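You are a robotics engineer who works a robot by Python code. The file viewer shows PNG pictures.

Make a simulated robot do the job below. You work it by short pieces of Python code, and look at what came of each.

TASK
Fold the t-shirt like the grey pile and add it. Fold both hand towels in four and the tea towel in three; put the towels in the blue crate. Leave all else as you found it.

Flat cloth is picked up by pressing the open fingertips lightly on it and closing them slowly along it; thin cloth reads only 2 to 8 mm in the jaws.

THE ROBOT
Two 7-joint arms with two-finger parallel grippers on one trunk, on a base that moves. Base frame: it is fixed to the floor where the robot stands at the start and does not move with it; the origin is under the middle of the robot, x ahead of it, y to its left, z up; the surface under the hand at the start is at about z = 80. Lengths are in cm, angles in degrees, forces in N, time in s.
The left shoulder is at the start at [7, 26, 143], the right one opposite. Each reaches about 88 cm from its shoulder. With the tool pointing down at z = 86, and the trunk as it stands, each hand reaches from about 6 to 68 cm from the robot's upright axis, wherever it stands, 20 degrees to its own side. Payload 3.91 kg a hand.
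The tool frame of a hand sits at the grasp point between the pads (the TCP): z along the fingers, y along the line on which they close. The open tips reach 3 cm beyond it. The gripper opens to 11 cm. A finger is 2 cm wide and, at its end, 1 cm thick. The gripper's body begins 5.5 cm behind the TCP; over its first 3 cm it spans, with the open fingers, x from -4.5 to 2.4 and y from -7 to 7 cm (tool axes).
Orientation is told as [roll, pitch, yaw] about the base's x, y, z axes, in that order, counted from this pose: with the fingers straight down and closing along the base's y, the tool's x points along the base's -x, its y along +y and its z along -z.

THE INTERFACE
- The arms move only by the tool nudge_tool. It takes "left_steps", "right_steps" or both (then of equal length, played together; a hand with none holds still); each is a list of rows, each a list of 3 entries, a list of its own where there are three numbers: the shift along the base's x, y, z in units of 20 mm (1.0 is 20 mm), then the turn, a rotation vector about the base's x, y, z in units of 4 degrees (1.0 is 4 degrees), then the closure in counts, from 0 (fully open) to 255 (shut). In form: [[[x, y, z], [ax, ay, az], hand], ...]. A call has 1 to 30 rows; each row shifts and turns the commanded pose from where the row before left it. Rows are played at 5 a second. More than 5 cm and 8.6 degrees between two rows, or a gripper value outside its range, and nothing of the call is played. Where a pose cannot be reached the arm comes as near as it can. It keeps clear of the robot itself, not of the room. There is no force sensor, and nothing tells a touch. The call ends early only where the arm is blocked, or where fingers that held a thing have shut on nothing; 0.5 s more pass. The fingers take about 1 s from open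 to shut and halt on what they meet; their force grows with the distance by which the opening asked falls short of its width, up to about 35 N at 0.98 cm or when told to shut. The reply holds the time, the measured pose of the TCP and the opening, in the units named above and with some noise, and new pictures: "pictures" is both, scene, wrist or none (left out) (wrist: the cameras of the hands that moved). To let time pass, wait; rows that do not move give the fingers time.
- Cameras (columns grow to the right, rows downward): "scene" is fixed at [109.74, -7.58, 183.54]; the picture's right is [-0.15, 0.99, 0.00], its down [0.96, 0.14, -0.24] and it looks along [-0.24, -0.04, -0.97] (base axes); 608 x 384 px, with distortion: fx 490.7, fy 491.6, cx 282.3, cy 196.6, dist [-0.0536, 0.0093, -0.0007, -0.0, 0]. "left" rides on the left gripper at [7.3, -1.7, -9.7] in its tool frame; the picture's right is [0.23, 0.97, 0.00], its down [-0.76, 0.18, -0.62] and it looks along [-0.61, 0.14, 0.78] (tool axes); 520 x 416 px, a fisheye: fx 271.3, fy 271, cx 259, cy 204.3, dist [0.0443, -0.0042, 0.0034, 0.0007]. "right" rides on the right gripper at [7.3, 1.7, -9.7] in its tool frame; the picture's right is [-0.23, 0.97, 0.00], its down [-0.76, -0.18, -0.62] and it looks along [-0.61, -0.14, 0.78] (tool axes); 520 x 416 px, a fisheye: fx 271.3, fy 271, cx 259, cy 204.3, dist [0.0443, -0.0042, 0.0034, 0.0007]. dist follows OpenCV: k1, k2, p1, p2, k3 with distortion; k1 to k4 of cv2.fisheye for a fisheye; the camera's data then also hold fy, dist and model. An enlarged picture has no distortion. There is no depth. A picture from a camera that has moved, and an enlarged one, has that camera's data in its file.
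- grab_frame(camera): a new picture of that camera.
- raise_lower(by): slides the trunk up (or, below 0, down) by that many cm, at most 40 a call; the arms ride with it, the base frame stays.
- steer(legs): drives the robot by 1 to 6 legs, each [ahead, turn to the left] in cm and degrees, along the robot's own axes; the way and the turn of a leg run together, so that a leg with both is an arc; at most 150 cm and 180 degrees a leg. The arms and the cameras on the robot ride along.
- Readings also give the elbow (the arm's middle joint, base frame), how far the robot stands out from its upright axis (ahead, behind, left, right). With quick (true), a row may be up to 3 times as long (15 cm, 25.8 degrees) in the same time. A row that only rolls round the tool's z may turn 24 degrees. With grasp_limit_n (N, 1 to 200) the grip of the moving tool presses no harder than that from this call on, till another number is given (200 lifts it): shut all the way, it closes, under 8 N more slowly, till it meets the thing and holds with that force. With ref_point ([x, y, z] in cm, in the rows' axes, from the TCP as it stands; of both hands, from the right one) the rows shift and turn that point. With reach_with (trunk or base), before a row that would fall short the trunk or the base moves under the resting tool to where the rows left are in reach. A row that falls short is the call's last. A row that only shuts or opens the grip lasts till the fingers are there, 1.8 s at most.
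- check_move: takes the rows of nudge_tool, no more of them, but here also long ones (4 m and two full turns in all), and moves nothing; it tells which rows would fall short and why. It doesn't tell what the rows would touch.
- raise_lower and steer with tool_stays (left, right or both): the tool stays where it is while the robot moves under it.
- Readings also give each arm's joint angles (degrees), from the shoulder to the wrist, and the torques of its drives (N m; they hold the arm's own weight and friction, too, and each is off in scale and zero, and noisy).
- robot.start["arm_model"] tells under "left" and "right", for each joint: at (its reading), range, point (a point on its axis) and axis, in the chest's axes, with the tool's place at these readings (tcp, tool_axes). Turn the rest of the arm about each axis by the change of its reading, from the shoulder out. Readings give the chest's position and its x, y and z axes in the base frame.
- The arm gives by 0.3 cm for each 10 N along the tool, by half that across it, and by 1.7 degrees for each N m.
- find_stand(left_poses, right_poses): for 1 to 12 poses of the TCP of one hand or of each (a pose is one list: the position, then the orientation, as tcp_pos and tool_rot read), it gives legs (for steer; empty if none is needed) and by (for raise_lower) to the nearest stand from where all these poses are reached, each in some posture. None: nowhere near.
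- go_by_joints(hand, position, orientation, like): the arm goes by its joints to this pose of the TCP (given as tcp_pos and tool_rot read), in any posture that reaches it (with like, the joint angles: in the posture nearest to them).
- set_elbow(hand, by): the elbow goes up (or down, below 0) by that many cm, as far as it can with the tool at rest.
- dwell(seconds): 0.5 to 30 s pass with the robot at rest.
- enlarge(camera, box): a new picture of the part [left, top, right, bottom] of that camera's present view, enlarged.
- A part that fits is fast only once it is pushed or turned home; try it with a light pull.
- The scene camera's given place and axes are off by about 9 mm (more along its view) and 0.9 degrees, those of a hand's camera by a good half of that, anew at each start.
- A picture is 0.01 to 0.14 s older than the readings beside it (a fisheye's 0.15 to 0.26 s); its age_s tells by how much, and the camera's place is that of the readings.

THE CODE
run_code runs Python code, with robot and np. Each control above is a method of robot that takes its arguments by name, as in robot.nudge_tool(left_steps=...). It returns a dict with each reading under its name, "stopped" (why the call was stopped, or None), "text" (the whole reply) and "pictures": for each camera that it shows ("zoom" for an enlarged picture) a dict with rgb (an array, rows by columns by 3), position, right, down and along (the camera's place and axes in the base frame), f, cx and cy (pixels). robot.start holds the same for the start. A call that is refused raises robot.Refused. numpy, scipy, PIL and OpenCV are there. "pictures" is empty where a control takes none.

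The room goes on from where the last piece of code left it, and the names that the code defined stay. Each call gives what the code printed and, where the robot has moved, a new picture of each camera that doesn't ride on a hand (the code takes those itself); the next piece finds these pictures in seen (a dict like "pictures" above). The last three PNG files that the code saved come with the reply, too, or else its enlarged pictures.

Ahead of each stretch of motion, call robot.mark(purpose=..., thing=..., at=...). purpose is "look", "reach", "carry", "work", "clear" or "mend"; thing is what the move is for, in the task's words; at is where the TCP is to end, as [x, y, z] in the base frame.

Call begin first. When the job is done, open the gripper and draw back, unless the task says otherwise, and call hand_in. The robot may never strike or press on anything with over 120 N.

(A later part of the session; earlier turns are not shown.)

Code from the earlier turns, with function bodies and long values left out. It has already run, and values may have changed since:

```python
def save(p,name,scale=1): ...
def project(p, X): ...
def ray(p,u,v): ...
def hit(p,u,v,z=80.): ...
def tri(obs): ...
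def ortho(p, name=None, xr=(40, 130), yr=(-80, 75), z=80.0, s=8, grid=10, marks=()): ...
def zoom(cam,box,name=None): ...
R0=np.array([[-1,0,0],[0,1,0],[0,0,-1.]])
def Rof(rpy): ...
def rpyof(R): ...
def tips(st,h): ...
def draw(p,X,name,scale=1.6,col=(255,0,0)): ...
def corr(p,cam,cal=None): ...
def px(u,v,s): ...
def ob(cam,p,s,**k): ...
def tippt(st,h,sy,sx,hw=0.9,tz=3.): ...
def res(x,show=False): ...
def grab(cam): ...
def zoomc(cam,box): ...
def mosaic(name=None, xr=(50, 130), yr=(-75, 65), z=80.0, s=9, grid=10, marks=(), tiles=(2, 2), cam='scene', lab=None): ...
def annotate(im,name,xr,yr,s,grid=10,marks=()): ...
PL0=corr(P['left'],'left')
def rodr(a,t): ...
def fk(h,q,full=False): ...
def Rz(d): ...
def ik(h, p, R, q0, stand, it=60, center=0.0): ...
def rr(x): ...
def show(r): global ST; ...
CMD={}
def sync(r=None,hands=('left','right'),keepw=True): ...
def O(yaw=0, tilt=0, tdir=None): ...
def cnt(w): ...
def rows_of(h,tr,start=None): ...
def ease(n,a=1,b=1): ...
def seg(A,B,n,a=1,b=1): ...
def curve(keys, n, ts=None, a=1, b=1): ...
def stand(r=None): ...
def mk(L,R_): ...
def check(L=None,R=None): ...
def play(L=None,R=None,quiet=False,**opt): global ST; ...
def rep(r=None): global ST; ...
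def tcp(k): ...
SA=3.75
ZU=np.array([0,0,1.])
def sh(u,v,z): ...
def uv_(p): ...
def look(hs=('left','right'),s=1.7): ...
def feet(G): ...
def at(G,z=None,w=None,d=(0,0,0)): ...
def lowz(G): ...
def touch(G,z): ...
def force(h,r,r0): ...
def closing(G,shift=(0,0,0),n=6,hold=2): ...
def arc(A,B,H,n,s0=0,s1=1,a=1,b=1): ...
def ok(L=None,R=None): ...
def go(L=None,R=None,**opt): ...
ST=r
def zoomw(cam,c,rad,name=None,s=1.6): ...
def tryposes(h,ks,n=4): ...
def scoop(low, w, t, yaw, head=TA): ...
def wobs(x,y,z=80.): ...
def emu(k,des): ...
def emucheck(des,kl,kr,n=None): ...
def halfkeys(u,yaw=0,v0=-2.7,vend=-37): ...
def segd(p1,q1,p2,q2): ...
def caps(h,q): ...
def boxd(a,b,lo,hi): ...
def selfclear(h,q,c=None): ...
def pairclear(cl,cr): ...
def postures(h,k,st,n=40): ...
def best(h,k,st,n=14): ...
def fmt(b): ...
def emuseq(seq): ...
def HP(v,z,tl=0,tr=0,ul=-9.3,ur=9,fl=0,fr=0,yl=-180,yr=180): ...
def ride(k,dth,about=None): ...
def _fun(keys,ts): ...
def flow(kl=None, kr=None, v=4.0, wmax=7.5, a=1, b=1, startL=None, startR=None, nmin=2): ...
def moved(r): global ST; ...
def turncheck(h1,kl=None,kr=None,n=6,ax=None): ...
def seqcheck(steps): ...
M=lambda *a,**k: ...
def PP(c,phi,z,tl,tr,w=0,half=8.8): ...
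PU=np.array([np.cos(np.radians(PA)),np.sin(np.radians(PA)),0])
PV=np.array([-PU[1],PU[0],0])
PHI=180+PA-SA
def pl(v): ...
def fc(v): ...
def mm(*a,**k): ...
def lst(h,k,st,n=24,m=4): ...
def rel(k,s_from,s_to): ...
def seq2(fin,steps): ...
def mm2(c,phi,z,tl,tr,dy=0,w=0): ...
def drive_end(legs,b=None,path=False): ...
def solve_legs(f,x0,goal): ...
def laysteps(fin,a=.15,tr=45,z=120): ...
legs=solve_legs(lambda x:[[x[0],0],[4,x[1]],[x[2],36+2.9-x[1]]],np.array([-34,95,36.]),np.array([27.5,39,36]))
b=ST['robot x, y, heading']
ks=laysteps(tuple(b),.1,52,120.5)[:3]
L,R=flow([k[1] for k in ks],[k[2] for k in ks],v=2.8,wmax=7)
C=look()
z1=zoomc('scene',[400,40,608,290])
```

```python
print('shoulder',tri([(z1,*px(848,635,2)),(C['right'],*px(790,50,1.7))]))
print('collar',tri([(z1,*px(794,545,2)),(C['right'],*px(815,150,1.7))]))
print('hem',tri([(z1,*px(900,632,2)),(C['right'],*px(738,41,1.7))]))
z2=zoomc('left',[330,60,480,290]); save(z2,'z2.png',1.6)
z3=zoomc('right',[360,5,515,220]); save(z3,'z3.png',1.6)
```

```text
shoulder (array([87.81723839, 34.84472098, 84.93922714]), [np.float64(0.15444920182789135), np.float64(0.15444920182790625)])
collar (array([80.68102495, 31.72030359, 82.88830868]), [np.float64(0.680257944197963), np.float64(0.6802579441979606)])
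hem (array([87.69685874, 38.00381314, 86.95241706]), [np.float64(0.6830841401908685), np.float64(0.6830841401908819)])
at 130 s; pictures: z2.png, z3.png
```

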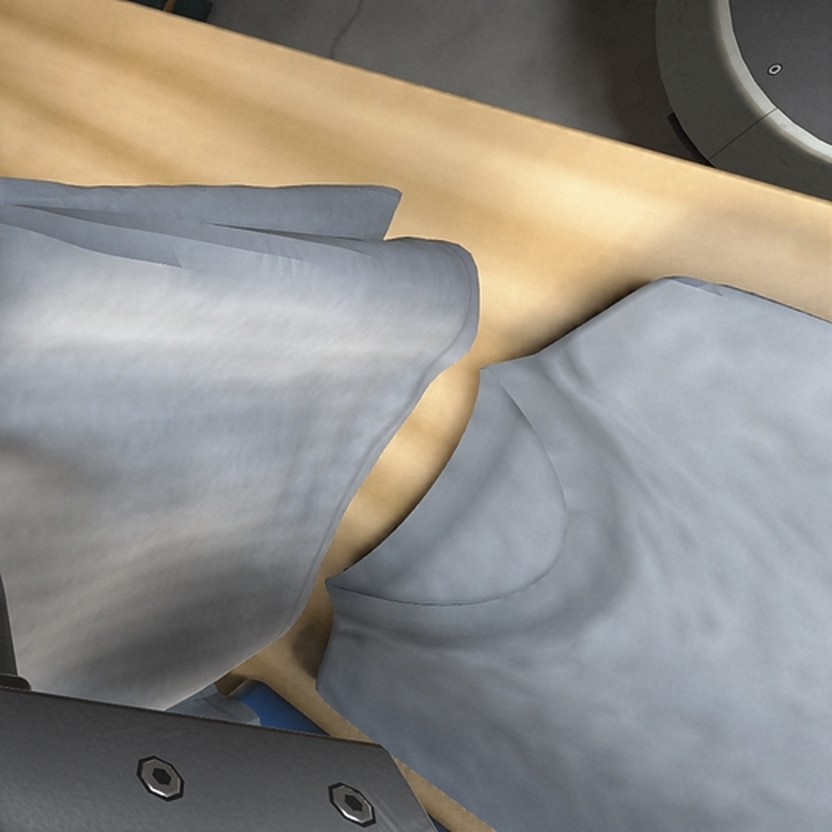

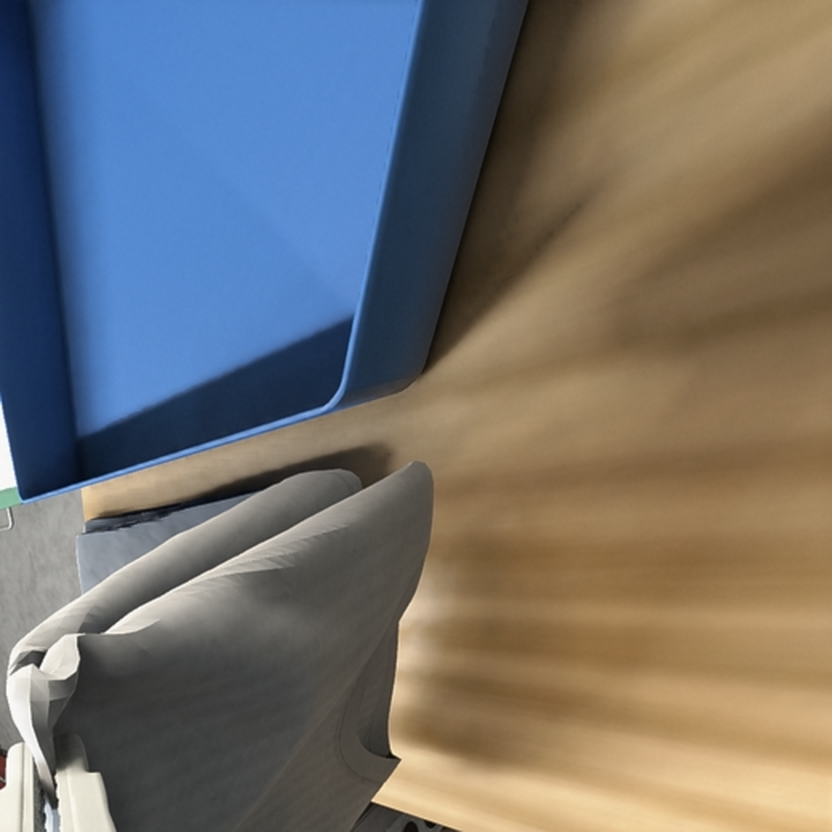

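```python
ks=[mm2(pl(-37.5),PHI,116.5,-50,53),mm2(pl(-31),PHI,111.8,-48,48),mm2(pl(-24),PHI,105.8,-43,40),mm2(pl(-15),PHI,97,-35,28),mm2(pl(-6.5),PHI,88.5,-28,15)]
L,R=flow([k[1] for k in ks],[k[2] for k in ks],v=2.2); print(len(L))
robot.mark(purpose='carry',thing='t-shirt',at=tcp(R[-1]))
r=go(L,R)
C=look(); _=mosaic('m.png',xr=(50,100),yr=(20,65),z=83,s=18,grid=5)
```

```text
23
t 135.3 stopped None base [28.46, 38.96, 35.7] chest z 142.75
  left tip [61.43 64.09 88.47] err [ 0.03 -0.08 -0.03] rot [-28.1, 0.2, 7.4] w 0.67 
      q [68.4, 13.3, -114.9, 82.3, -39.9, 4.9, 128.7] elb [43.3, 88.8, 127.7] tq [29.2, -1.6, 9.65, 1.67, 0.52, 0.13, -0.02]
  right tip [79.39 66.31 88.48] err [-0.03 -0.13 -0.02] rot [-15.1, -0.2, -172.7] w 0.62 
      q [75.3, 8.6, -123.1, 67.2, -37.0, -0.9, 0.8] elb [80.4, 40.1, 131.5] tq [26.39, 0.41, 6.54, 0.92, 0.91, -0.08, 0.11]
at 137 s; pictures: scene, l.png, r.png, m.png
```

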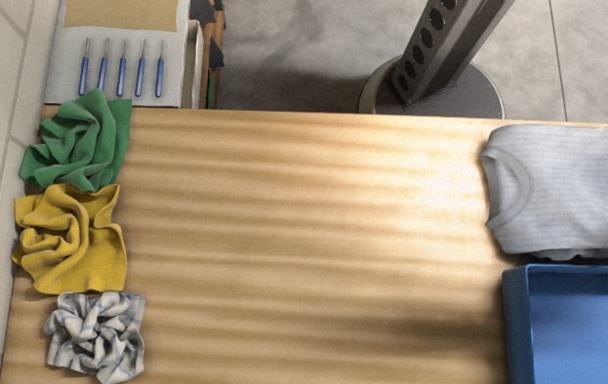

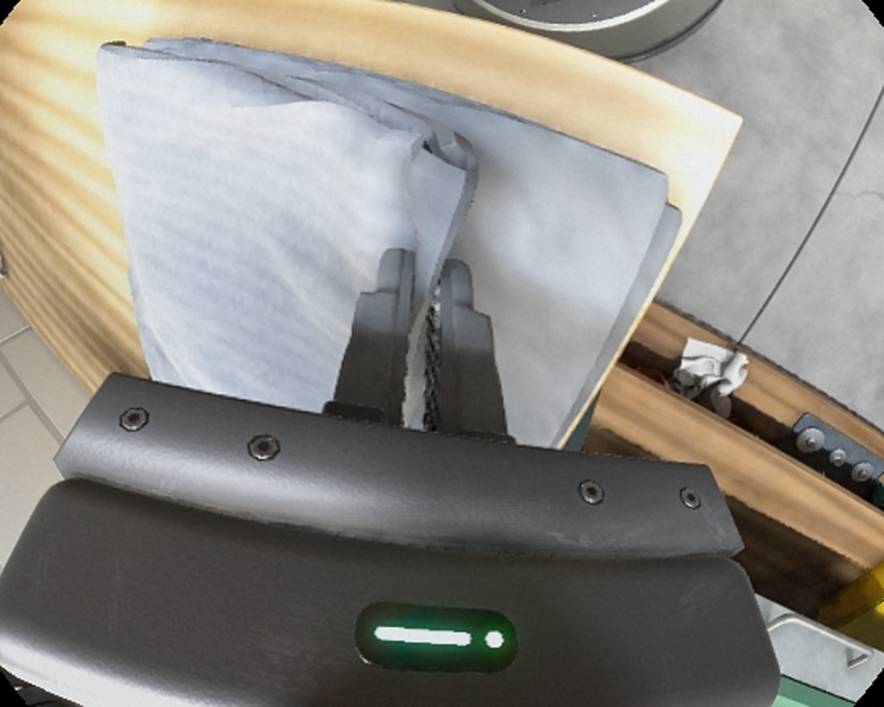

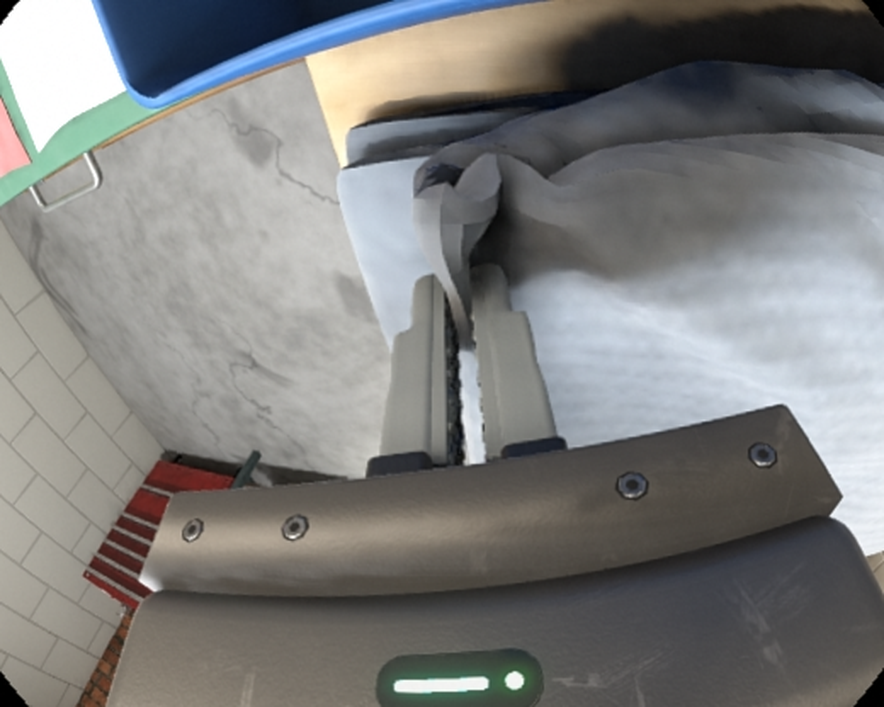

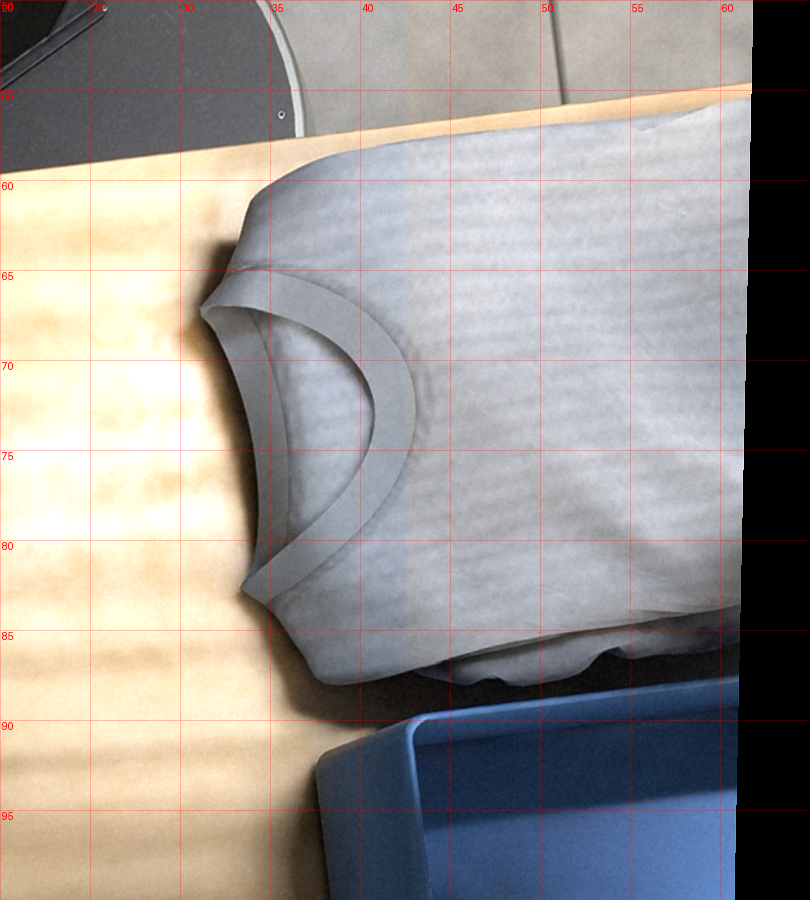

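```python
print('near end',tri([(PL0,*px(1202,365,2.4)),(C['left'],*px(668,175,1.7))]))
print('far end',tri([(PL0,*px(1040,634,2.4)),(C['right'],*px(339,172,1.7))]))
print('table corner',hit(C['left'],*px(742,119,1.7),80),hit(PL0,*px(1211,308,2.4),80), hit(C['right'],*px(305,60,1.7),80))
print('lower shirt',hit(C['left'],*px(682,210,1.7),81),hit(C['right'],*px(350,130,1.7),81))
z2=zoomc('left',[40,0,300,130]); save(z2,'z2.png',2.2)
z3=zoomc('right',[190,0,500,150]); save(z3,'z3.png',2.2)
z1=zoomc('scene',[470,110,608,280]); save(z1,'z1.png',2)
```

```text
near end (array([55.60971889, 69.14040547, 82.5234524 ]), [np.float64(0.1145407263380007), np.float64(0.11454072633800476)])
far end (array([82.08222651, 72.5896603 , 83.17191872]), [np.float64(0.15901555713725027), np.float64(0.1590155571372491)])
table corner [52.14098391 70.65747074 80.        ] [52.12349426 69.96786896 80.        ] [86.79019166 75.13945026 80.        ]
lower shirt [56.5800712 70.4469653 81.       ] [83.28849319 72.96174017 81.        ]
at 140 s; pictures: z2.png, z3.png, z1.png
```

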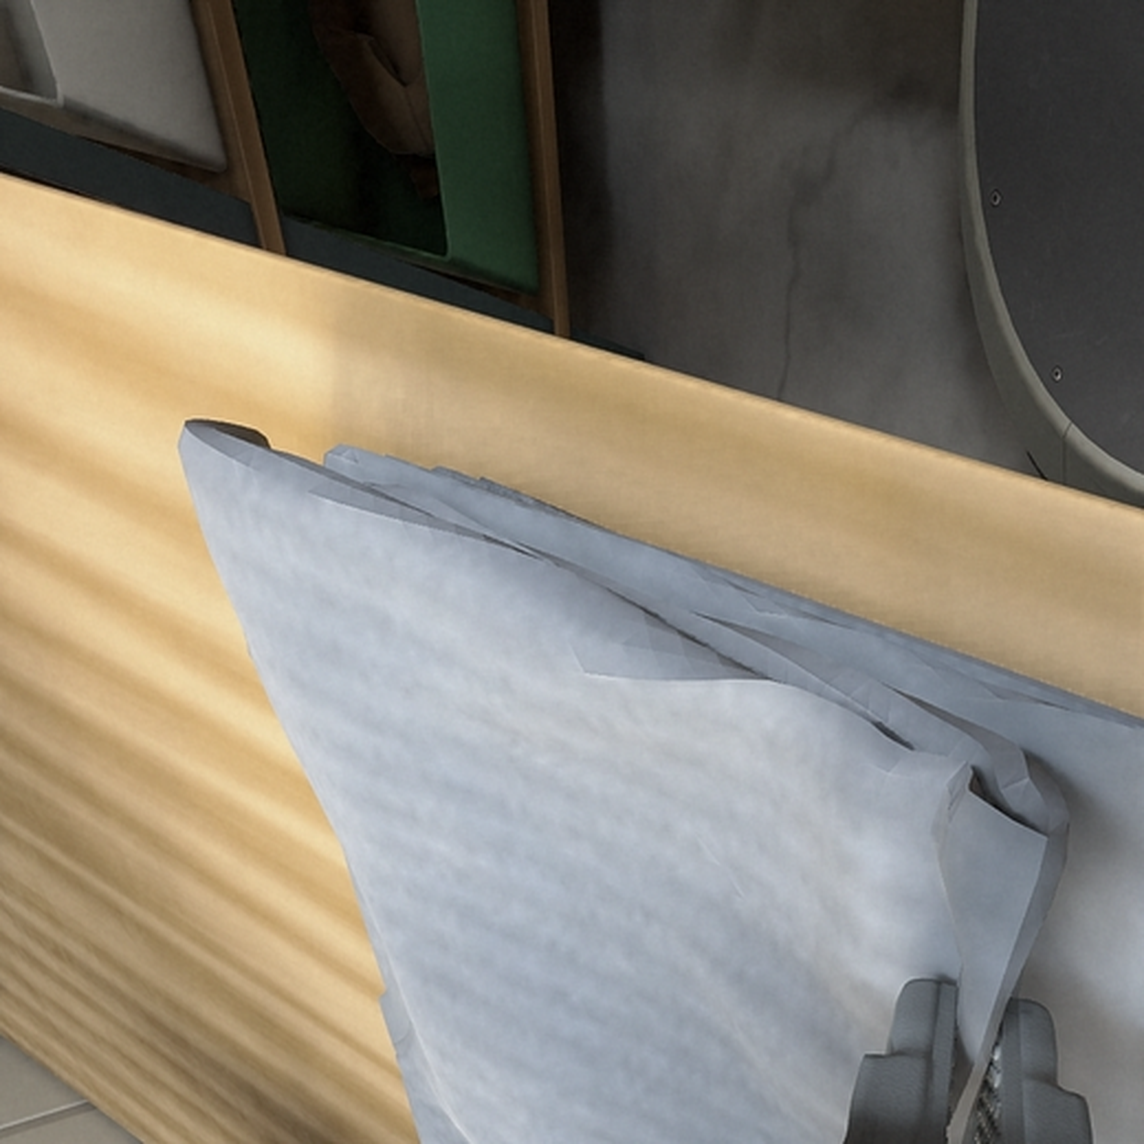

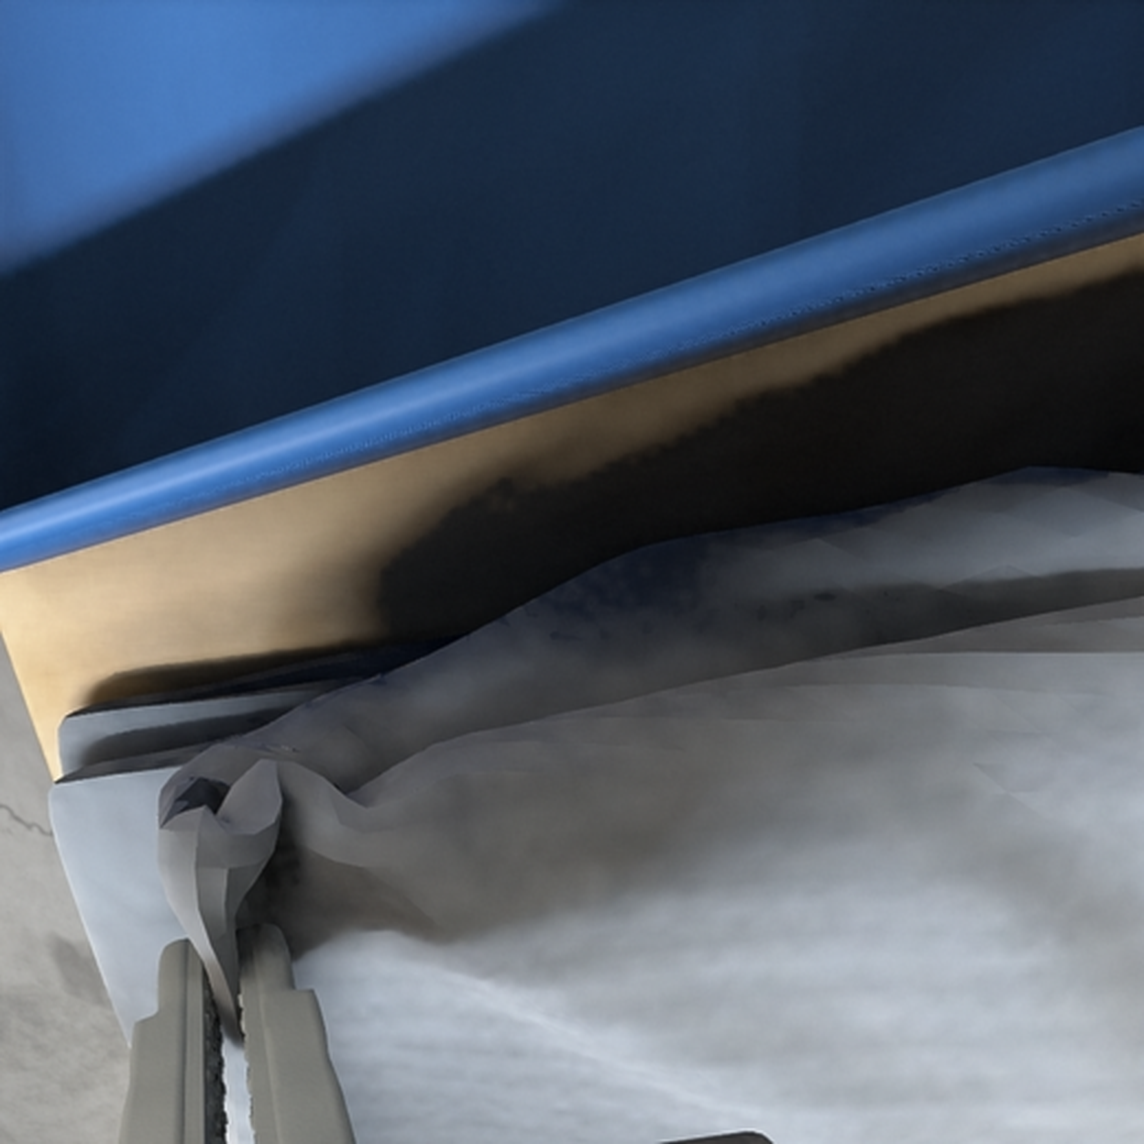

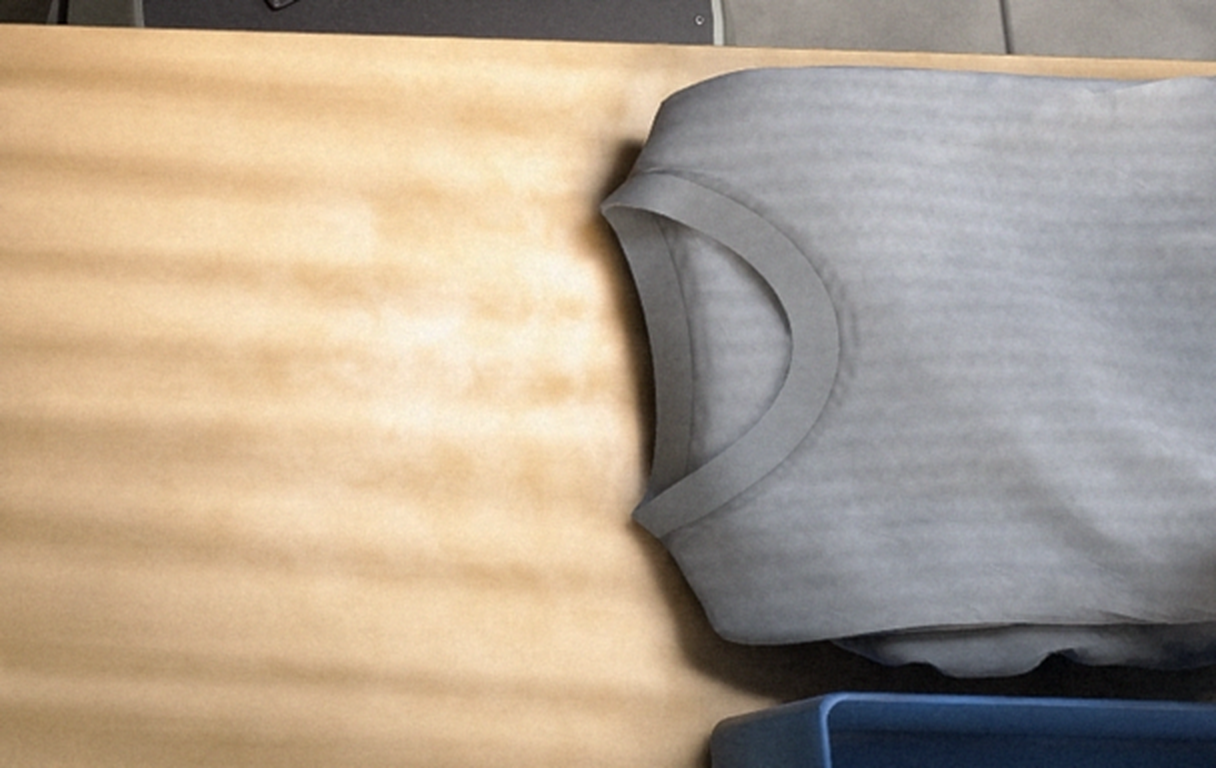

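```python
k=mm2(pl(-1.7),PHI,86.3,-25,10); kl,kr=k[1],k[2]
L,R=flow([kl],[kr],v=1.4)
L+=[at(kl,w=3,d=PV*.5),at(kl,w=3.6,d=PV*1.4-ZU*.3)]; R+=[at(kr,w=3,d=PV*.5),at(kr,w=3.6,d=PV*1.4)]
k2=mm2(pl(3.5),PHI,85.6,-15,14,0,3.6); k3=mm2(pl(4.5),PHI,90,-15,20,0,3.6); k4=mm2(pl(-4),PHI,99,-20,25,0,5)
l2,r2=flow([k2[1],k3[1],k4[1]],[k2[2],k3[2],k4[2]],v=2.2,a=0,startL=L[-1],startR=R[-1])
robot.mark(purpose='clear',thing='t-shirt',at=tcp(k4[2]))
r=go(L+l2,R+r2)
C=look(); _=mosaic('m.png',xr=(50,100),yr=(20,65),z=84,s=18,grid=5)
```

```text
t 144.0 stopped None base [28.46, 38.96, 35.7] chest z 142.83
  left tip [61.19 66.68 98.94] err [ 0.09  0.04 -0.06] rot [-20.0, -0.1, 7.4] w 4.97 
      q [82.2, 15.8, -112.8, 99.2, -50.3, 0.6, 142.8] elb [44.3, 91.41, 136.6] tq [29.65, 0.15, 11.22, 1.13, 0.69, 0.08, -0.08]
  right tip [79.14 68.83 98.95] err [ 0.03 -0.09 -0.05] rot [-25.2, 0.2, -173.1] w 4.92 
      q [81.8, 17.8, -113.1, 84.1, -38.5, -7.3, 2.6] elb [83.9, 35.6, 136.3] tq [24.98, -0.28, 7.82, 1.39, 1.05, 0.04, -0.02]
at 144 s; pictures: scene, l.png, r.png, m.png
```

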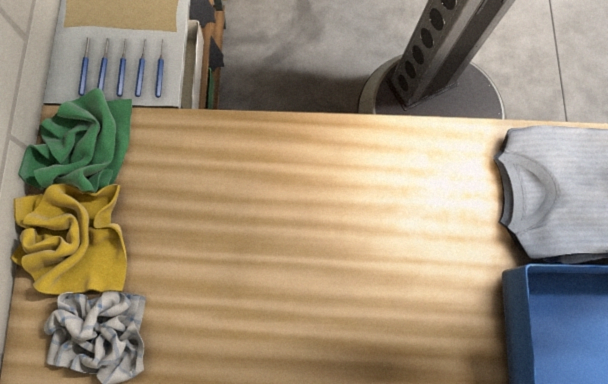

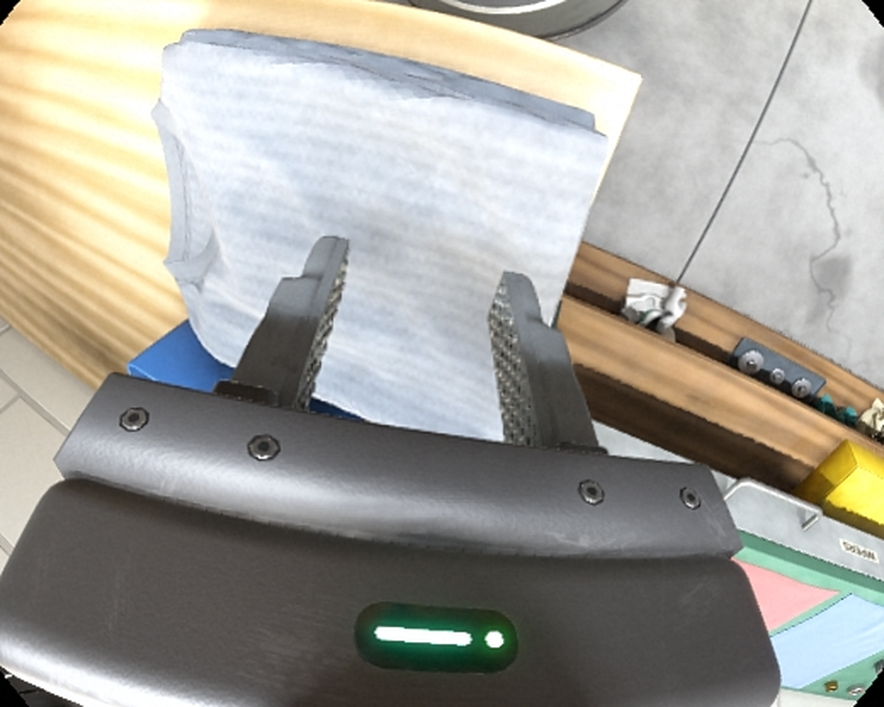

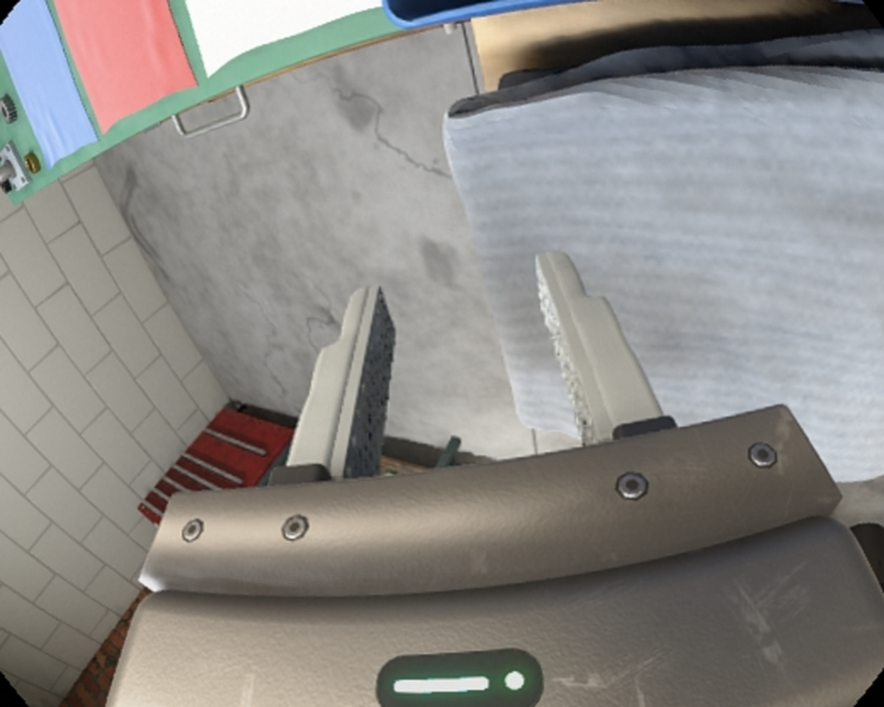

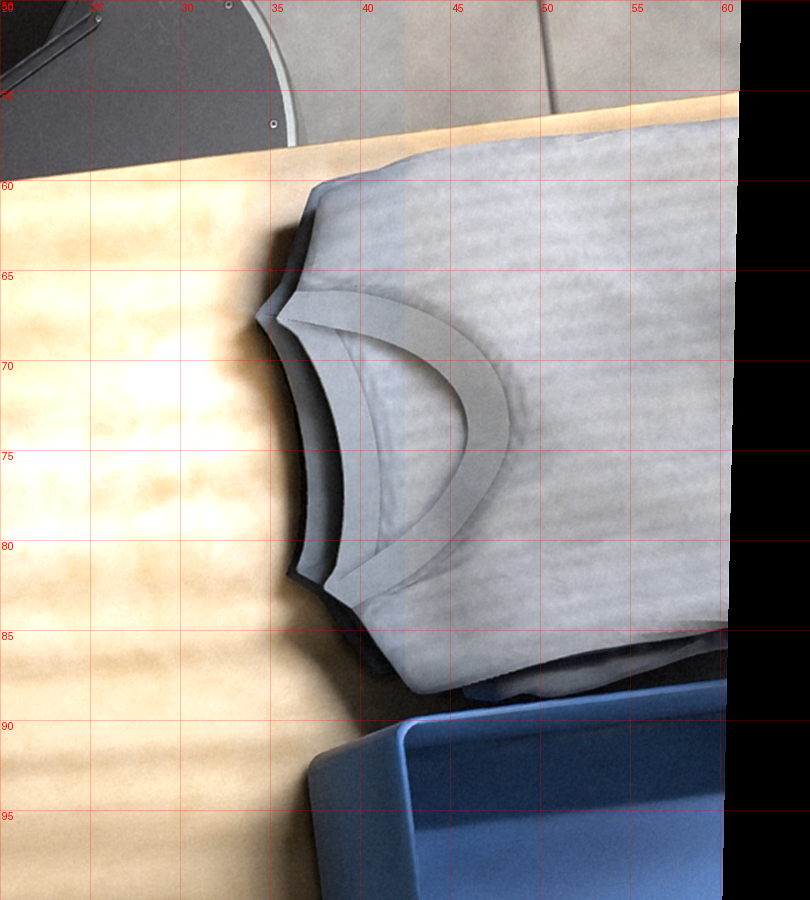

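```python
def pp(X): d=np.array(X)-[68.85,70.85,0]; return np.round([d@PU,d@PV,X[2]],1)
X,e=tri([(C['left'],*px(606,136,1.7)),(C['right'],*px(520,428,1.7))]); print('near fold corner',np.round(X,1),pp(X),e)
for z in (83,84,85): print(z,'far corner',pp(hit(C['right'],*px(447,117,1.7),z)),'near',pp(hit(C['left'],*px(606,136,1.7),z)))
PS=grab('scene')
for n,w_,uv in [('collar n',(67.7,35.3),(153,113)),('collar f',(82.6,37.9),(164,264)),('shoulder n',(60.5,37.9),(165,47))]:
    X,e=tri([wobs(*w_,84.),(C['left'],*px(*uv,1.7))]); print(n,np.round(X,1),pp(X),np.round(e,2))
print('pile collar',pp([66.73,35,82]),pp([81.03,37.3,82.1]))
z2=zoomc('left',[70,0,390,260]); save(z2,'z2.png',2.2)
z3=zoomc('right',[240,0,520,110]); save(z3,'z3.png',2.2)
```

```text
near fold corner [56.  70.6 85.8] [-12.8   1.4  85.8] [np.float64(0.4441075217835003), np.float64(0.44410752178352036)]
83 far corner [12.8  3.9 83. ] near [-12.6   1.   83. ]
84 far corner [13.   3.4 84. ] near [-12.7   1.   84. ]
85 far corner [13.1  2.9 85. ] near [-12.8   1.   85. ]
collar n [67.6 35.4 83.8] [ -5.7 -35.   83.8] [0.01 0.01]
collar f [82.6 37.9 84. ] [  9.6 -34.4  84. ] [0.05 0.05]
shoulder n [61.1 37.5 85. ] [-11.9 -32.1  85. ] [0.1 0.1]
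pile collar [ -6.6 -35.3  82. ] [  7.9 -34.8  82.1]
at 144 s; pictures: z2.png, z3.png
```

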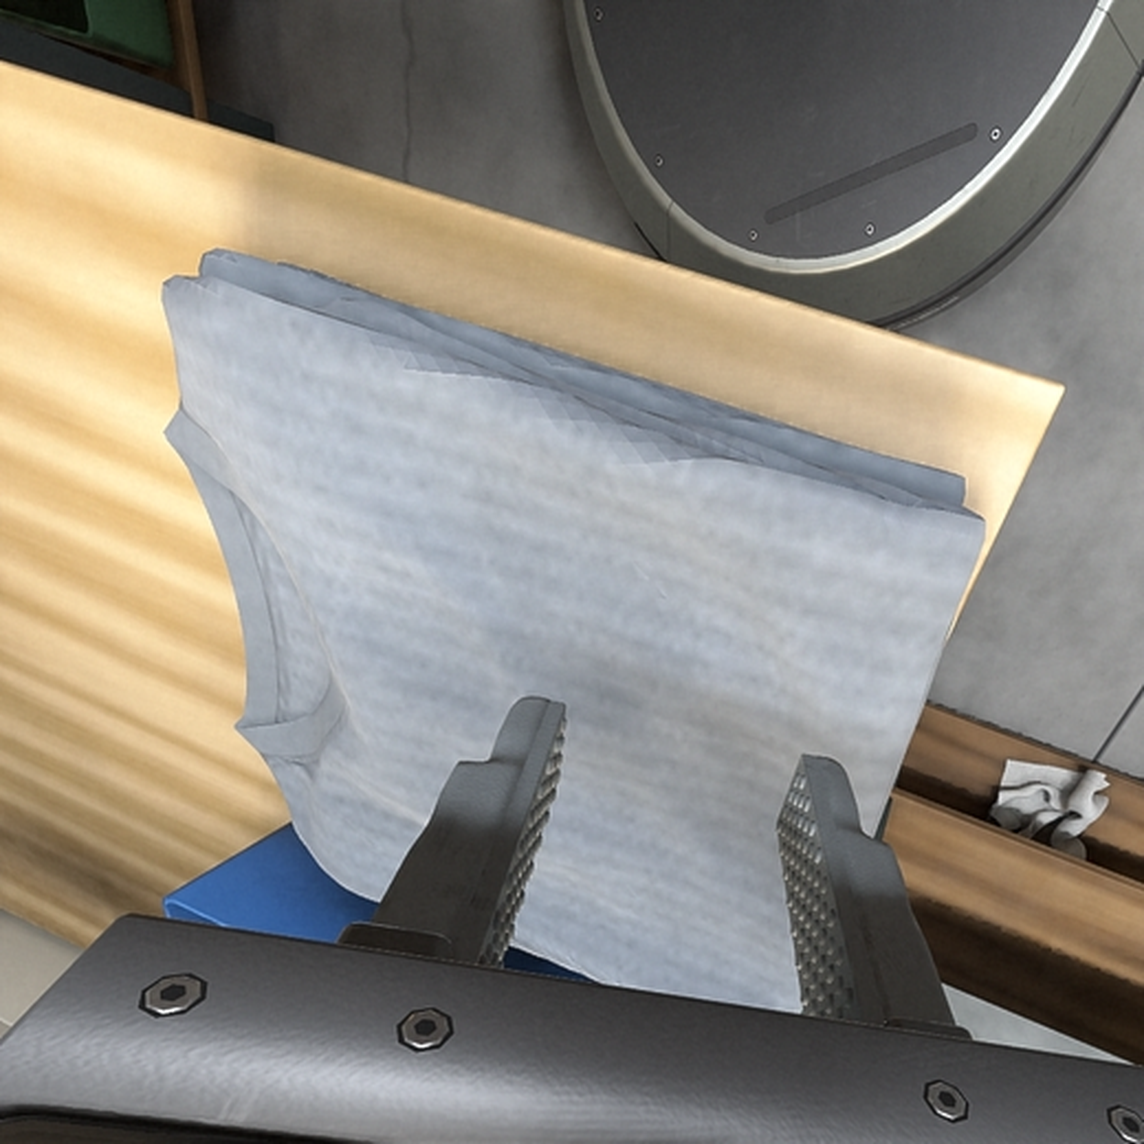

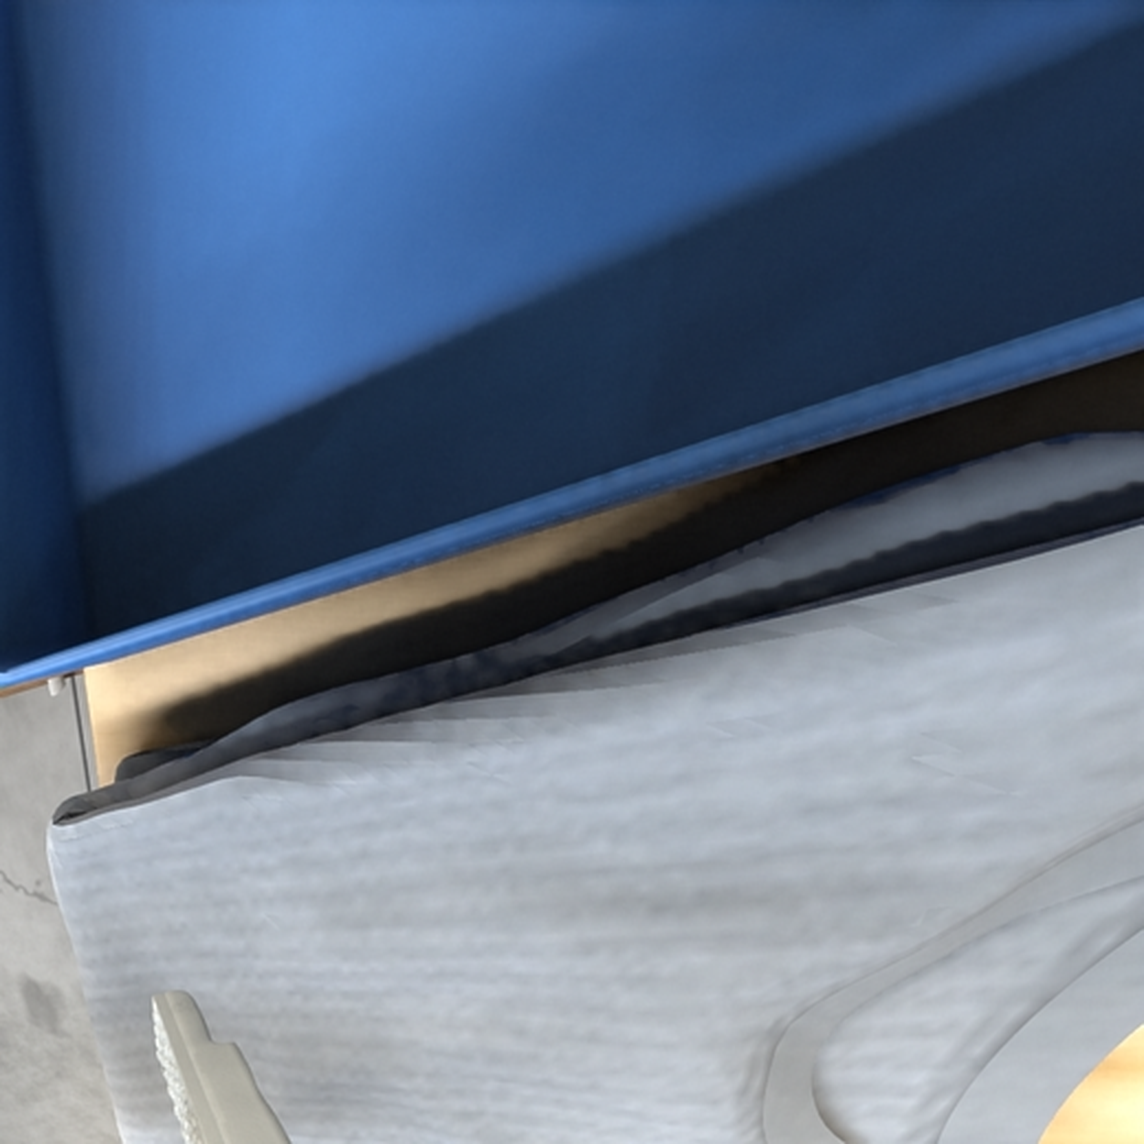

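```python
z1=zoomc('scene',[490,200,608,280]); save(z1,'z1.png',2)
z4=zoomc('right',[400,0,520,90]); save(z4,'z3.png',1.8)
z5=zoomc('left',[80,120,240,260]); save(z5,'z2.png',1.8)
for z in (84,85,86,87,88):
    print(z,'scene edge',[pp(hit(PS,*project(PS,np.array([[x,y,84.]]))[0],z))[:2].tolist() for x,y in ((88.4,43.3),(86.8,50),(85.2,58))],'right edge',[pp(hit(C['right'],*px(u,v,1.7),z))[:2].tolist() for u,v in ((870,69),(750,68),(600,85))])
```

```text
84 scene edge [[15.9, -29.8], [15.2, -22.9], [14.6, -14.8]] right edge [[15.1, -20.0], [14.7, -13.7], [13.9, -5.9]]
85 scene edge [[16.1, -30.3], [15.3, -23.5], [14.8, -15.5]] right edge [[15.2, -19.6], [14.8, -13.6], [14.1, -6.1]]
86 scene edge [[16.2, -30.8], [15.5, -24.1], [14.9, -16.2]] right edge [[15.3, -19.2], [14.9, -13.4], [14.2, -6.2]]
87 scene edge [[16.4, -31.4], [15.6, -24.7], [15.1, -16.8]] right edge [[15.4, -18.8], [15.1, -13.3], [14.4, -6.4]]
88 scene edge [[16.5, -31.9], [15.8, -25.3], [15.2, -17.5]] right edge [[15.5, -18.4], [15.2, -13.1], [14.5, -6.5]]
at 144 s; pictures: z1.png, z3.png, z2.png
```

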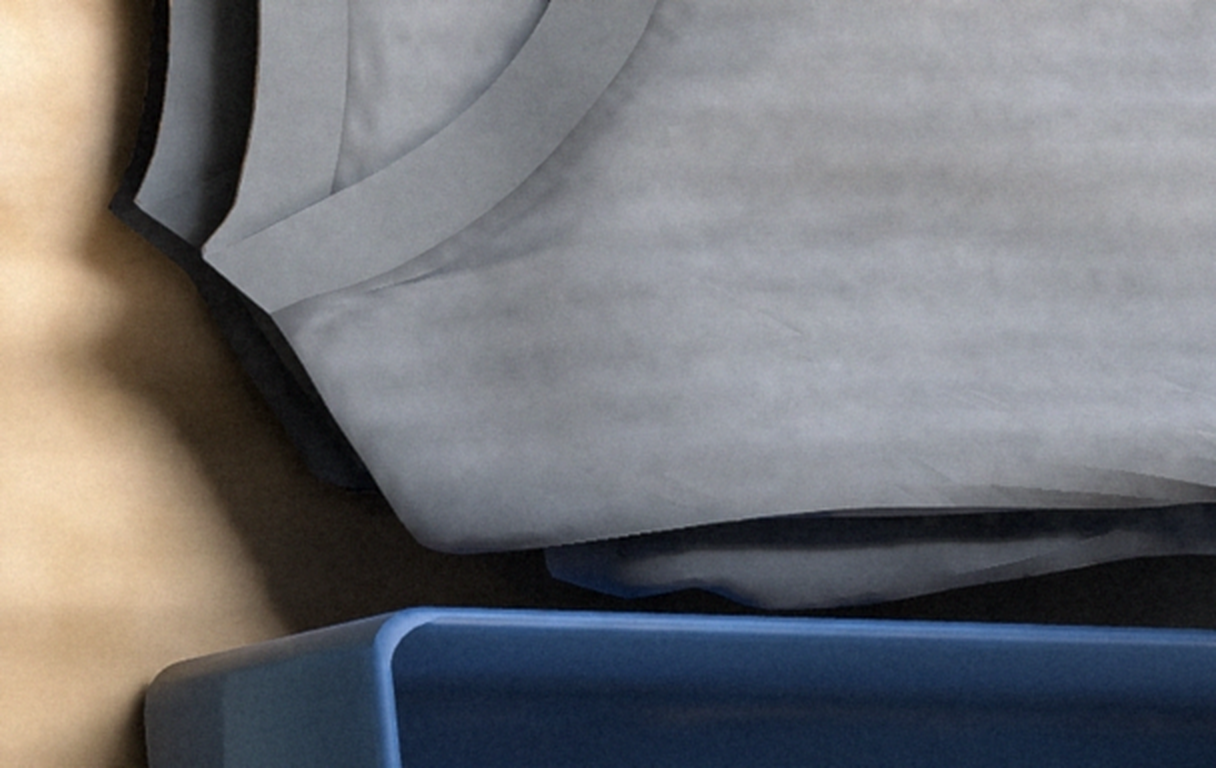

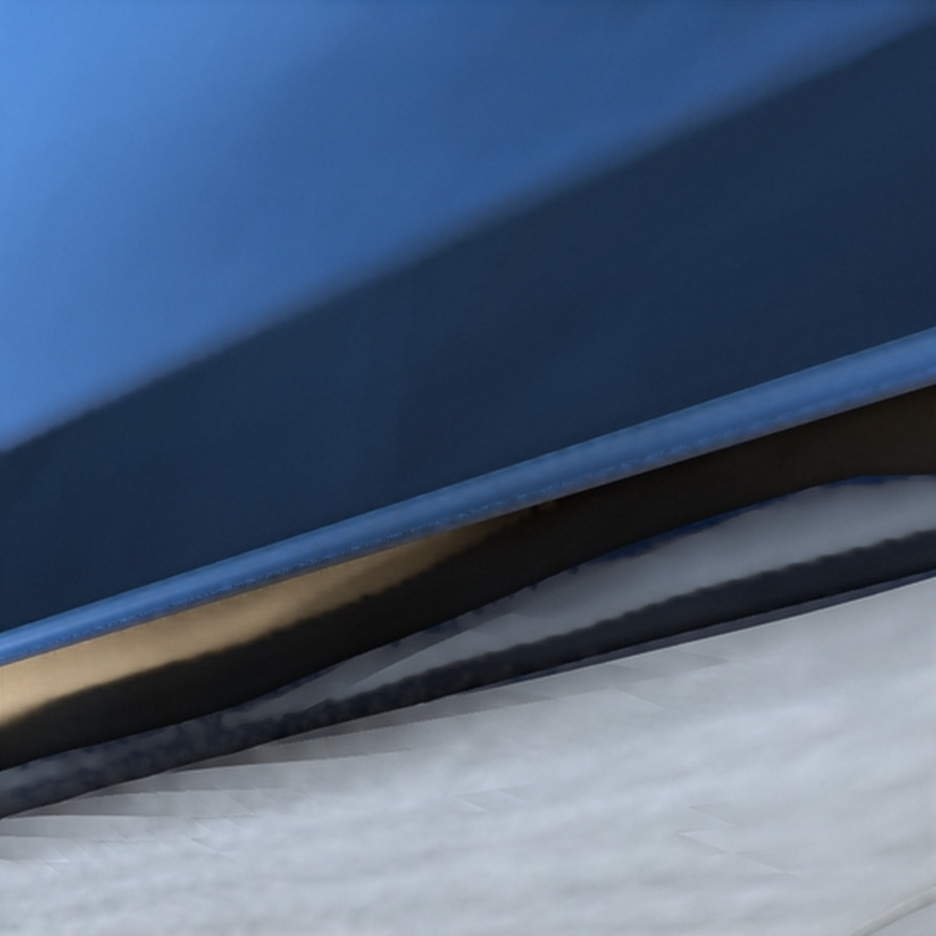

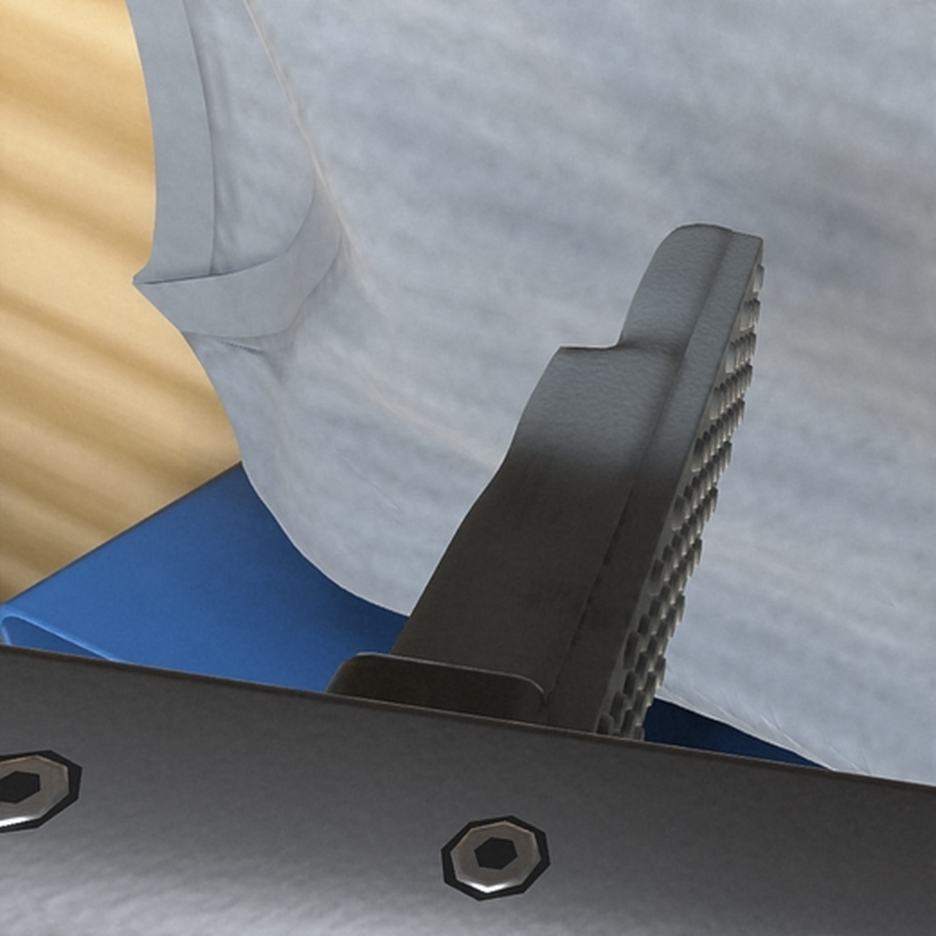

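```python
X,e=tri([(z1,*px(430,548,2)),(z5,*px(325,580,1.8))]); print('far shoulder',pp(X),e)
X,e=tri([(z1,*px(272,312,2)),(z5,*px(185,332,1.8))]); print('collar base',pp(X),e)
X,e=tri([wobs(73.6,48.2,84.),(corr(robot.enlarge(camera='right',box=[240,0,520,110])['pictures']['zoom'],'right'),*px(765,1075,2.2))]); print('neck front',pp(X),e)
_=mosaic('m.png',xr=(58,132),yr=(-76,-28),z=81,s=16,grid=5,tiles=(3,1))
```

```text
far shoulder [ 17.2 -28.8  84.3] [np.float64(1.5992080026044453), np.float64(1.5992080026044657)]
collar base [ 10.8 -32.8  83.9] [np.float64(0.009938952597211122), np.float64(0.009938952597223157)]
neck front [  2.  -24.1  86.2] [np.float64(0.5207980653781481), np.float64(0.5207980653781475)]
at 144 s; pictures: m.png
```

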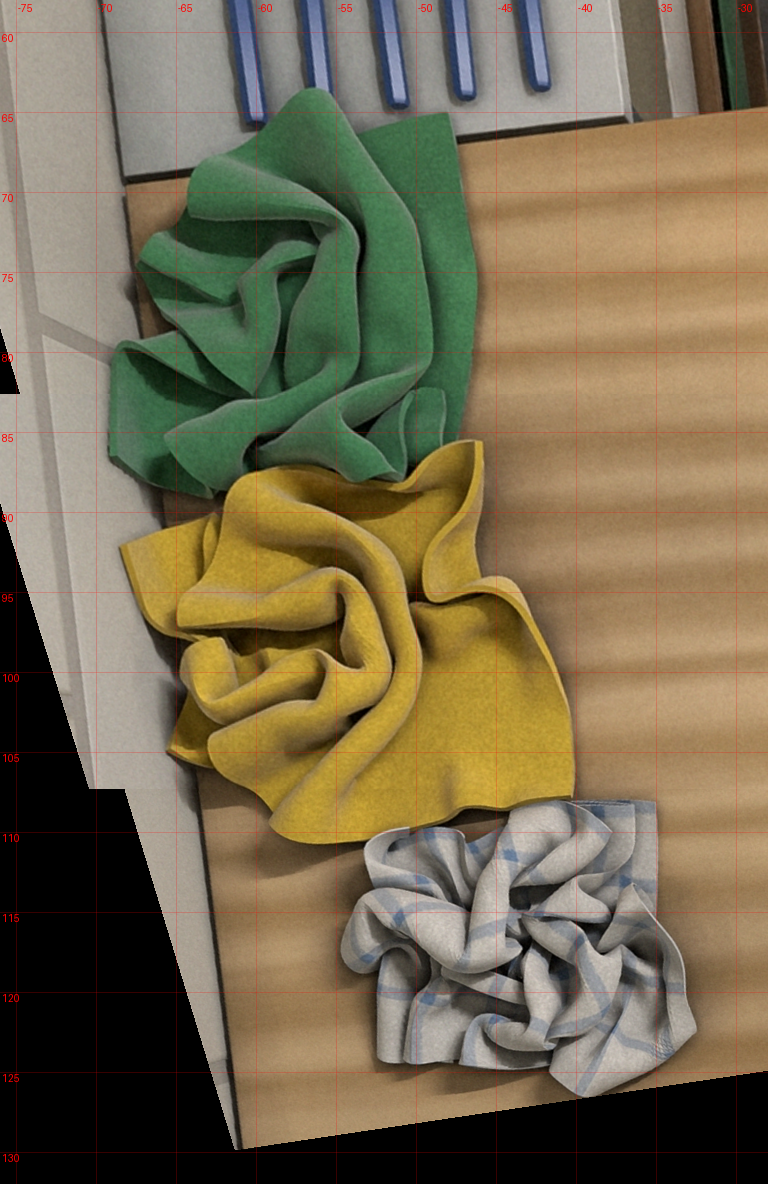

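```python
def wall(p): return (p[1]-(-69.2+0.1228*(p[0]-69.1)))*0.9925
def farwall(p): return ((130.4-0.1228*p[1])-p[0])*0.9925
goal=(52.5,-5.5,-42); b=ST['robot x, y, heading']
PGL=(np.array([105.5,-40.5,99.]),O(180),4.5); PGR=(np.array([86,-44,99.]),O(0),5)
kl=rel(PGL,goal,b); kr=rel(PGR,goal,b)
L,R=flow([(CMD['left'][0]+[0,9,0],Rz(-30)@O(7),5),kl],[(CMD['right'][0]+[0,-5,0],Rz(-40)@O(187),5),kr]); print(len(L),ok(L,R))
legs=solve_legs(lambda x:[[0,x[0]],[x[1],goal[2]-b[2]-x[0]]],np.array([-115,50.]),np.array(goal)); print(legs)
robot.mark(purpose='reach',thing='yellow hand towel',at=tcp(PGL))
r=go(L,R)
pth=drive_end(legs,path=True); b=ST['robot x, y, heading']
for p_ in pth[9::5]:
    e=rel((np.array(ST['right_elbow']),R0,0),b,p_)[0]; print(np.round(p_),np.round(rel(CMD['left'],b,p_)[0]),np.round(rel(CMD['right'],b,p_)[0]),np.round(e),round(wall(e),1))
```

```text
19 True
[[0.0, -116.9], [51.5, 39.2]]
t 148.3 stopped None base [28.46, 38.96, 35.7] chest z 142.68
  left tip [74.03 83.27 98.99] err [ 0.09 -0.02 -0.01] rot [-0.1, -0.2, -102.3] w 4.37 
      q [86.7, -3.2, -127.7, 48.9, -58.0, 21.1, 11.4] elb [52.0, 82.0, 138.7] tq [37.42, 0.03, 6.58, -1.68, 0.12, -0.28, 0.0]
  right tip [73.23 63.42 98.94] err [ 0.02 -0.07 -0.06] rot [-0.2, -0.1, 77.6] w 4.92 
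      q [81.7, 6.2, -106.8, 83.0, -71.5, -6.3, 125.1] elb [80.2, 42.5, 136.3] tq [24.75, 0.06, 7.44, 0.63, 0.09, 0.1, 0.02]
[ 28.  39. -23.] [90. 23. 99.] [73. 14. 99.] [ 59.  -3. 136.] 66.7
[ 28.  39. -52.] [75. -5. 99.] [55. -5. 99.] [ 34. -13. 136.] 60.4
[ 28.  39. -81.] [ 47. -22.  99.] [ 30. -12.  99.] [  8.  -9. 136.] 67.4
[ 32.  26. -71.] [ 60. -30.  99.] [ 42. -24.  99.] [ 20. -24. 136.] 50.9
[ 37.  15. -62.] [ 75. -36.  99.] [ 55. -33.  99.] [ 34. -37. 136.] 36.2
[ 44.   4. -52.] [ 90. -40.  99.] [ 70. -40.  99.] [ 49. -48. 136.] 23.8
[ 52.  -5. -42.] [105. -40.  99.] [ 86. -44.  99.] [ 67. -55. 136.] 14.1
at 148 s; pictures: scene
```

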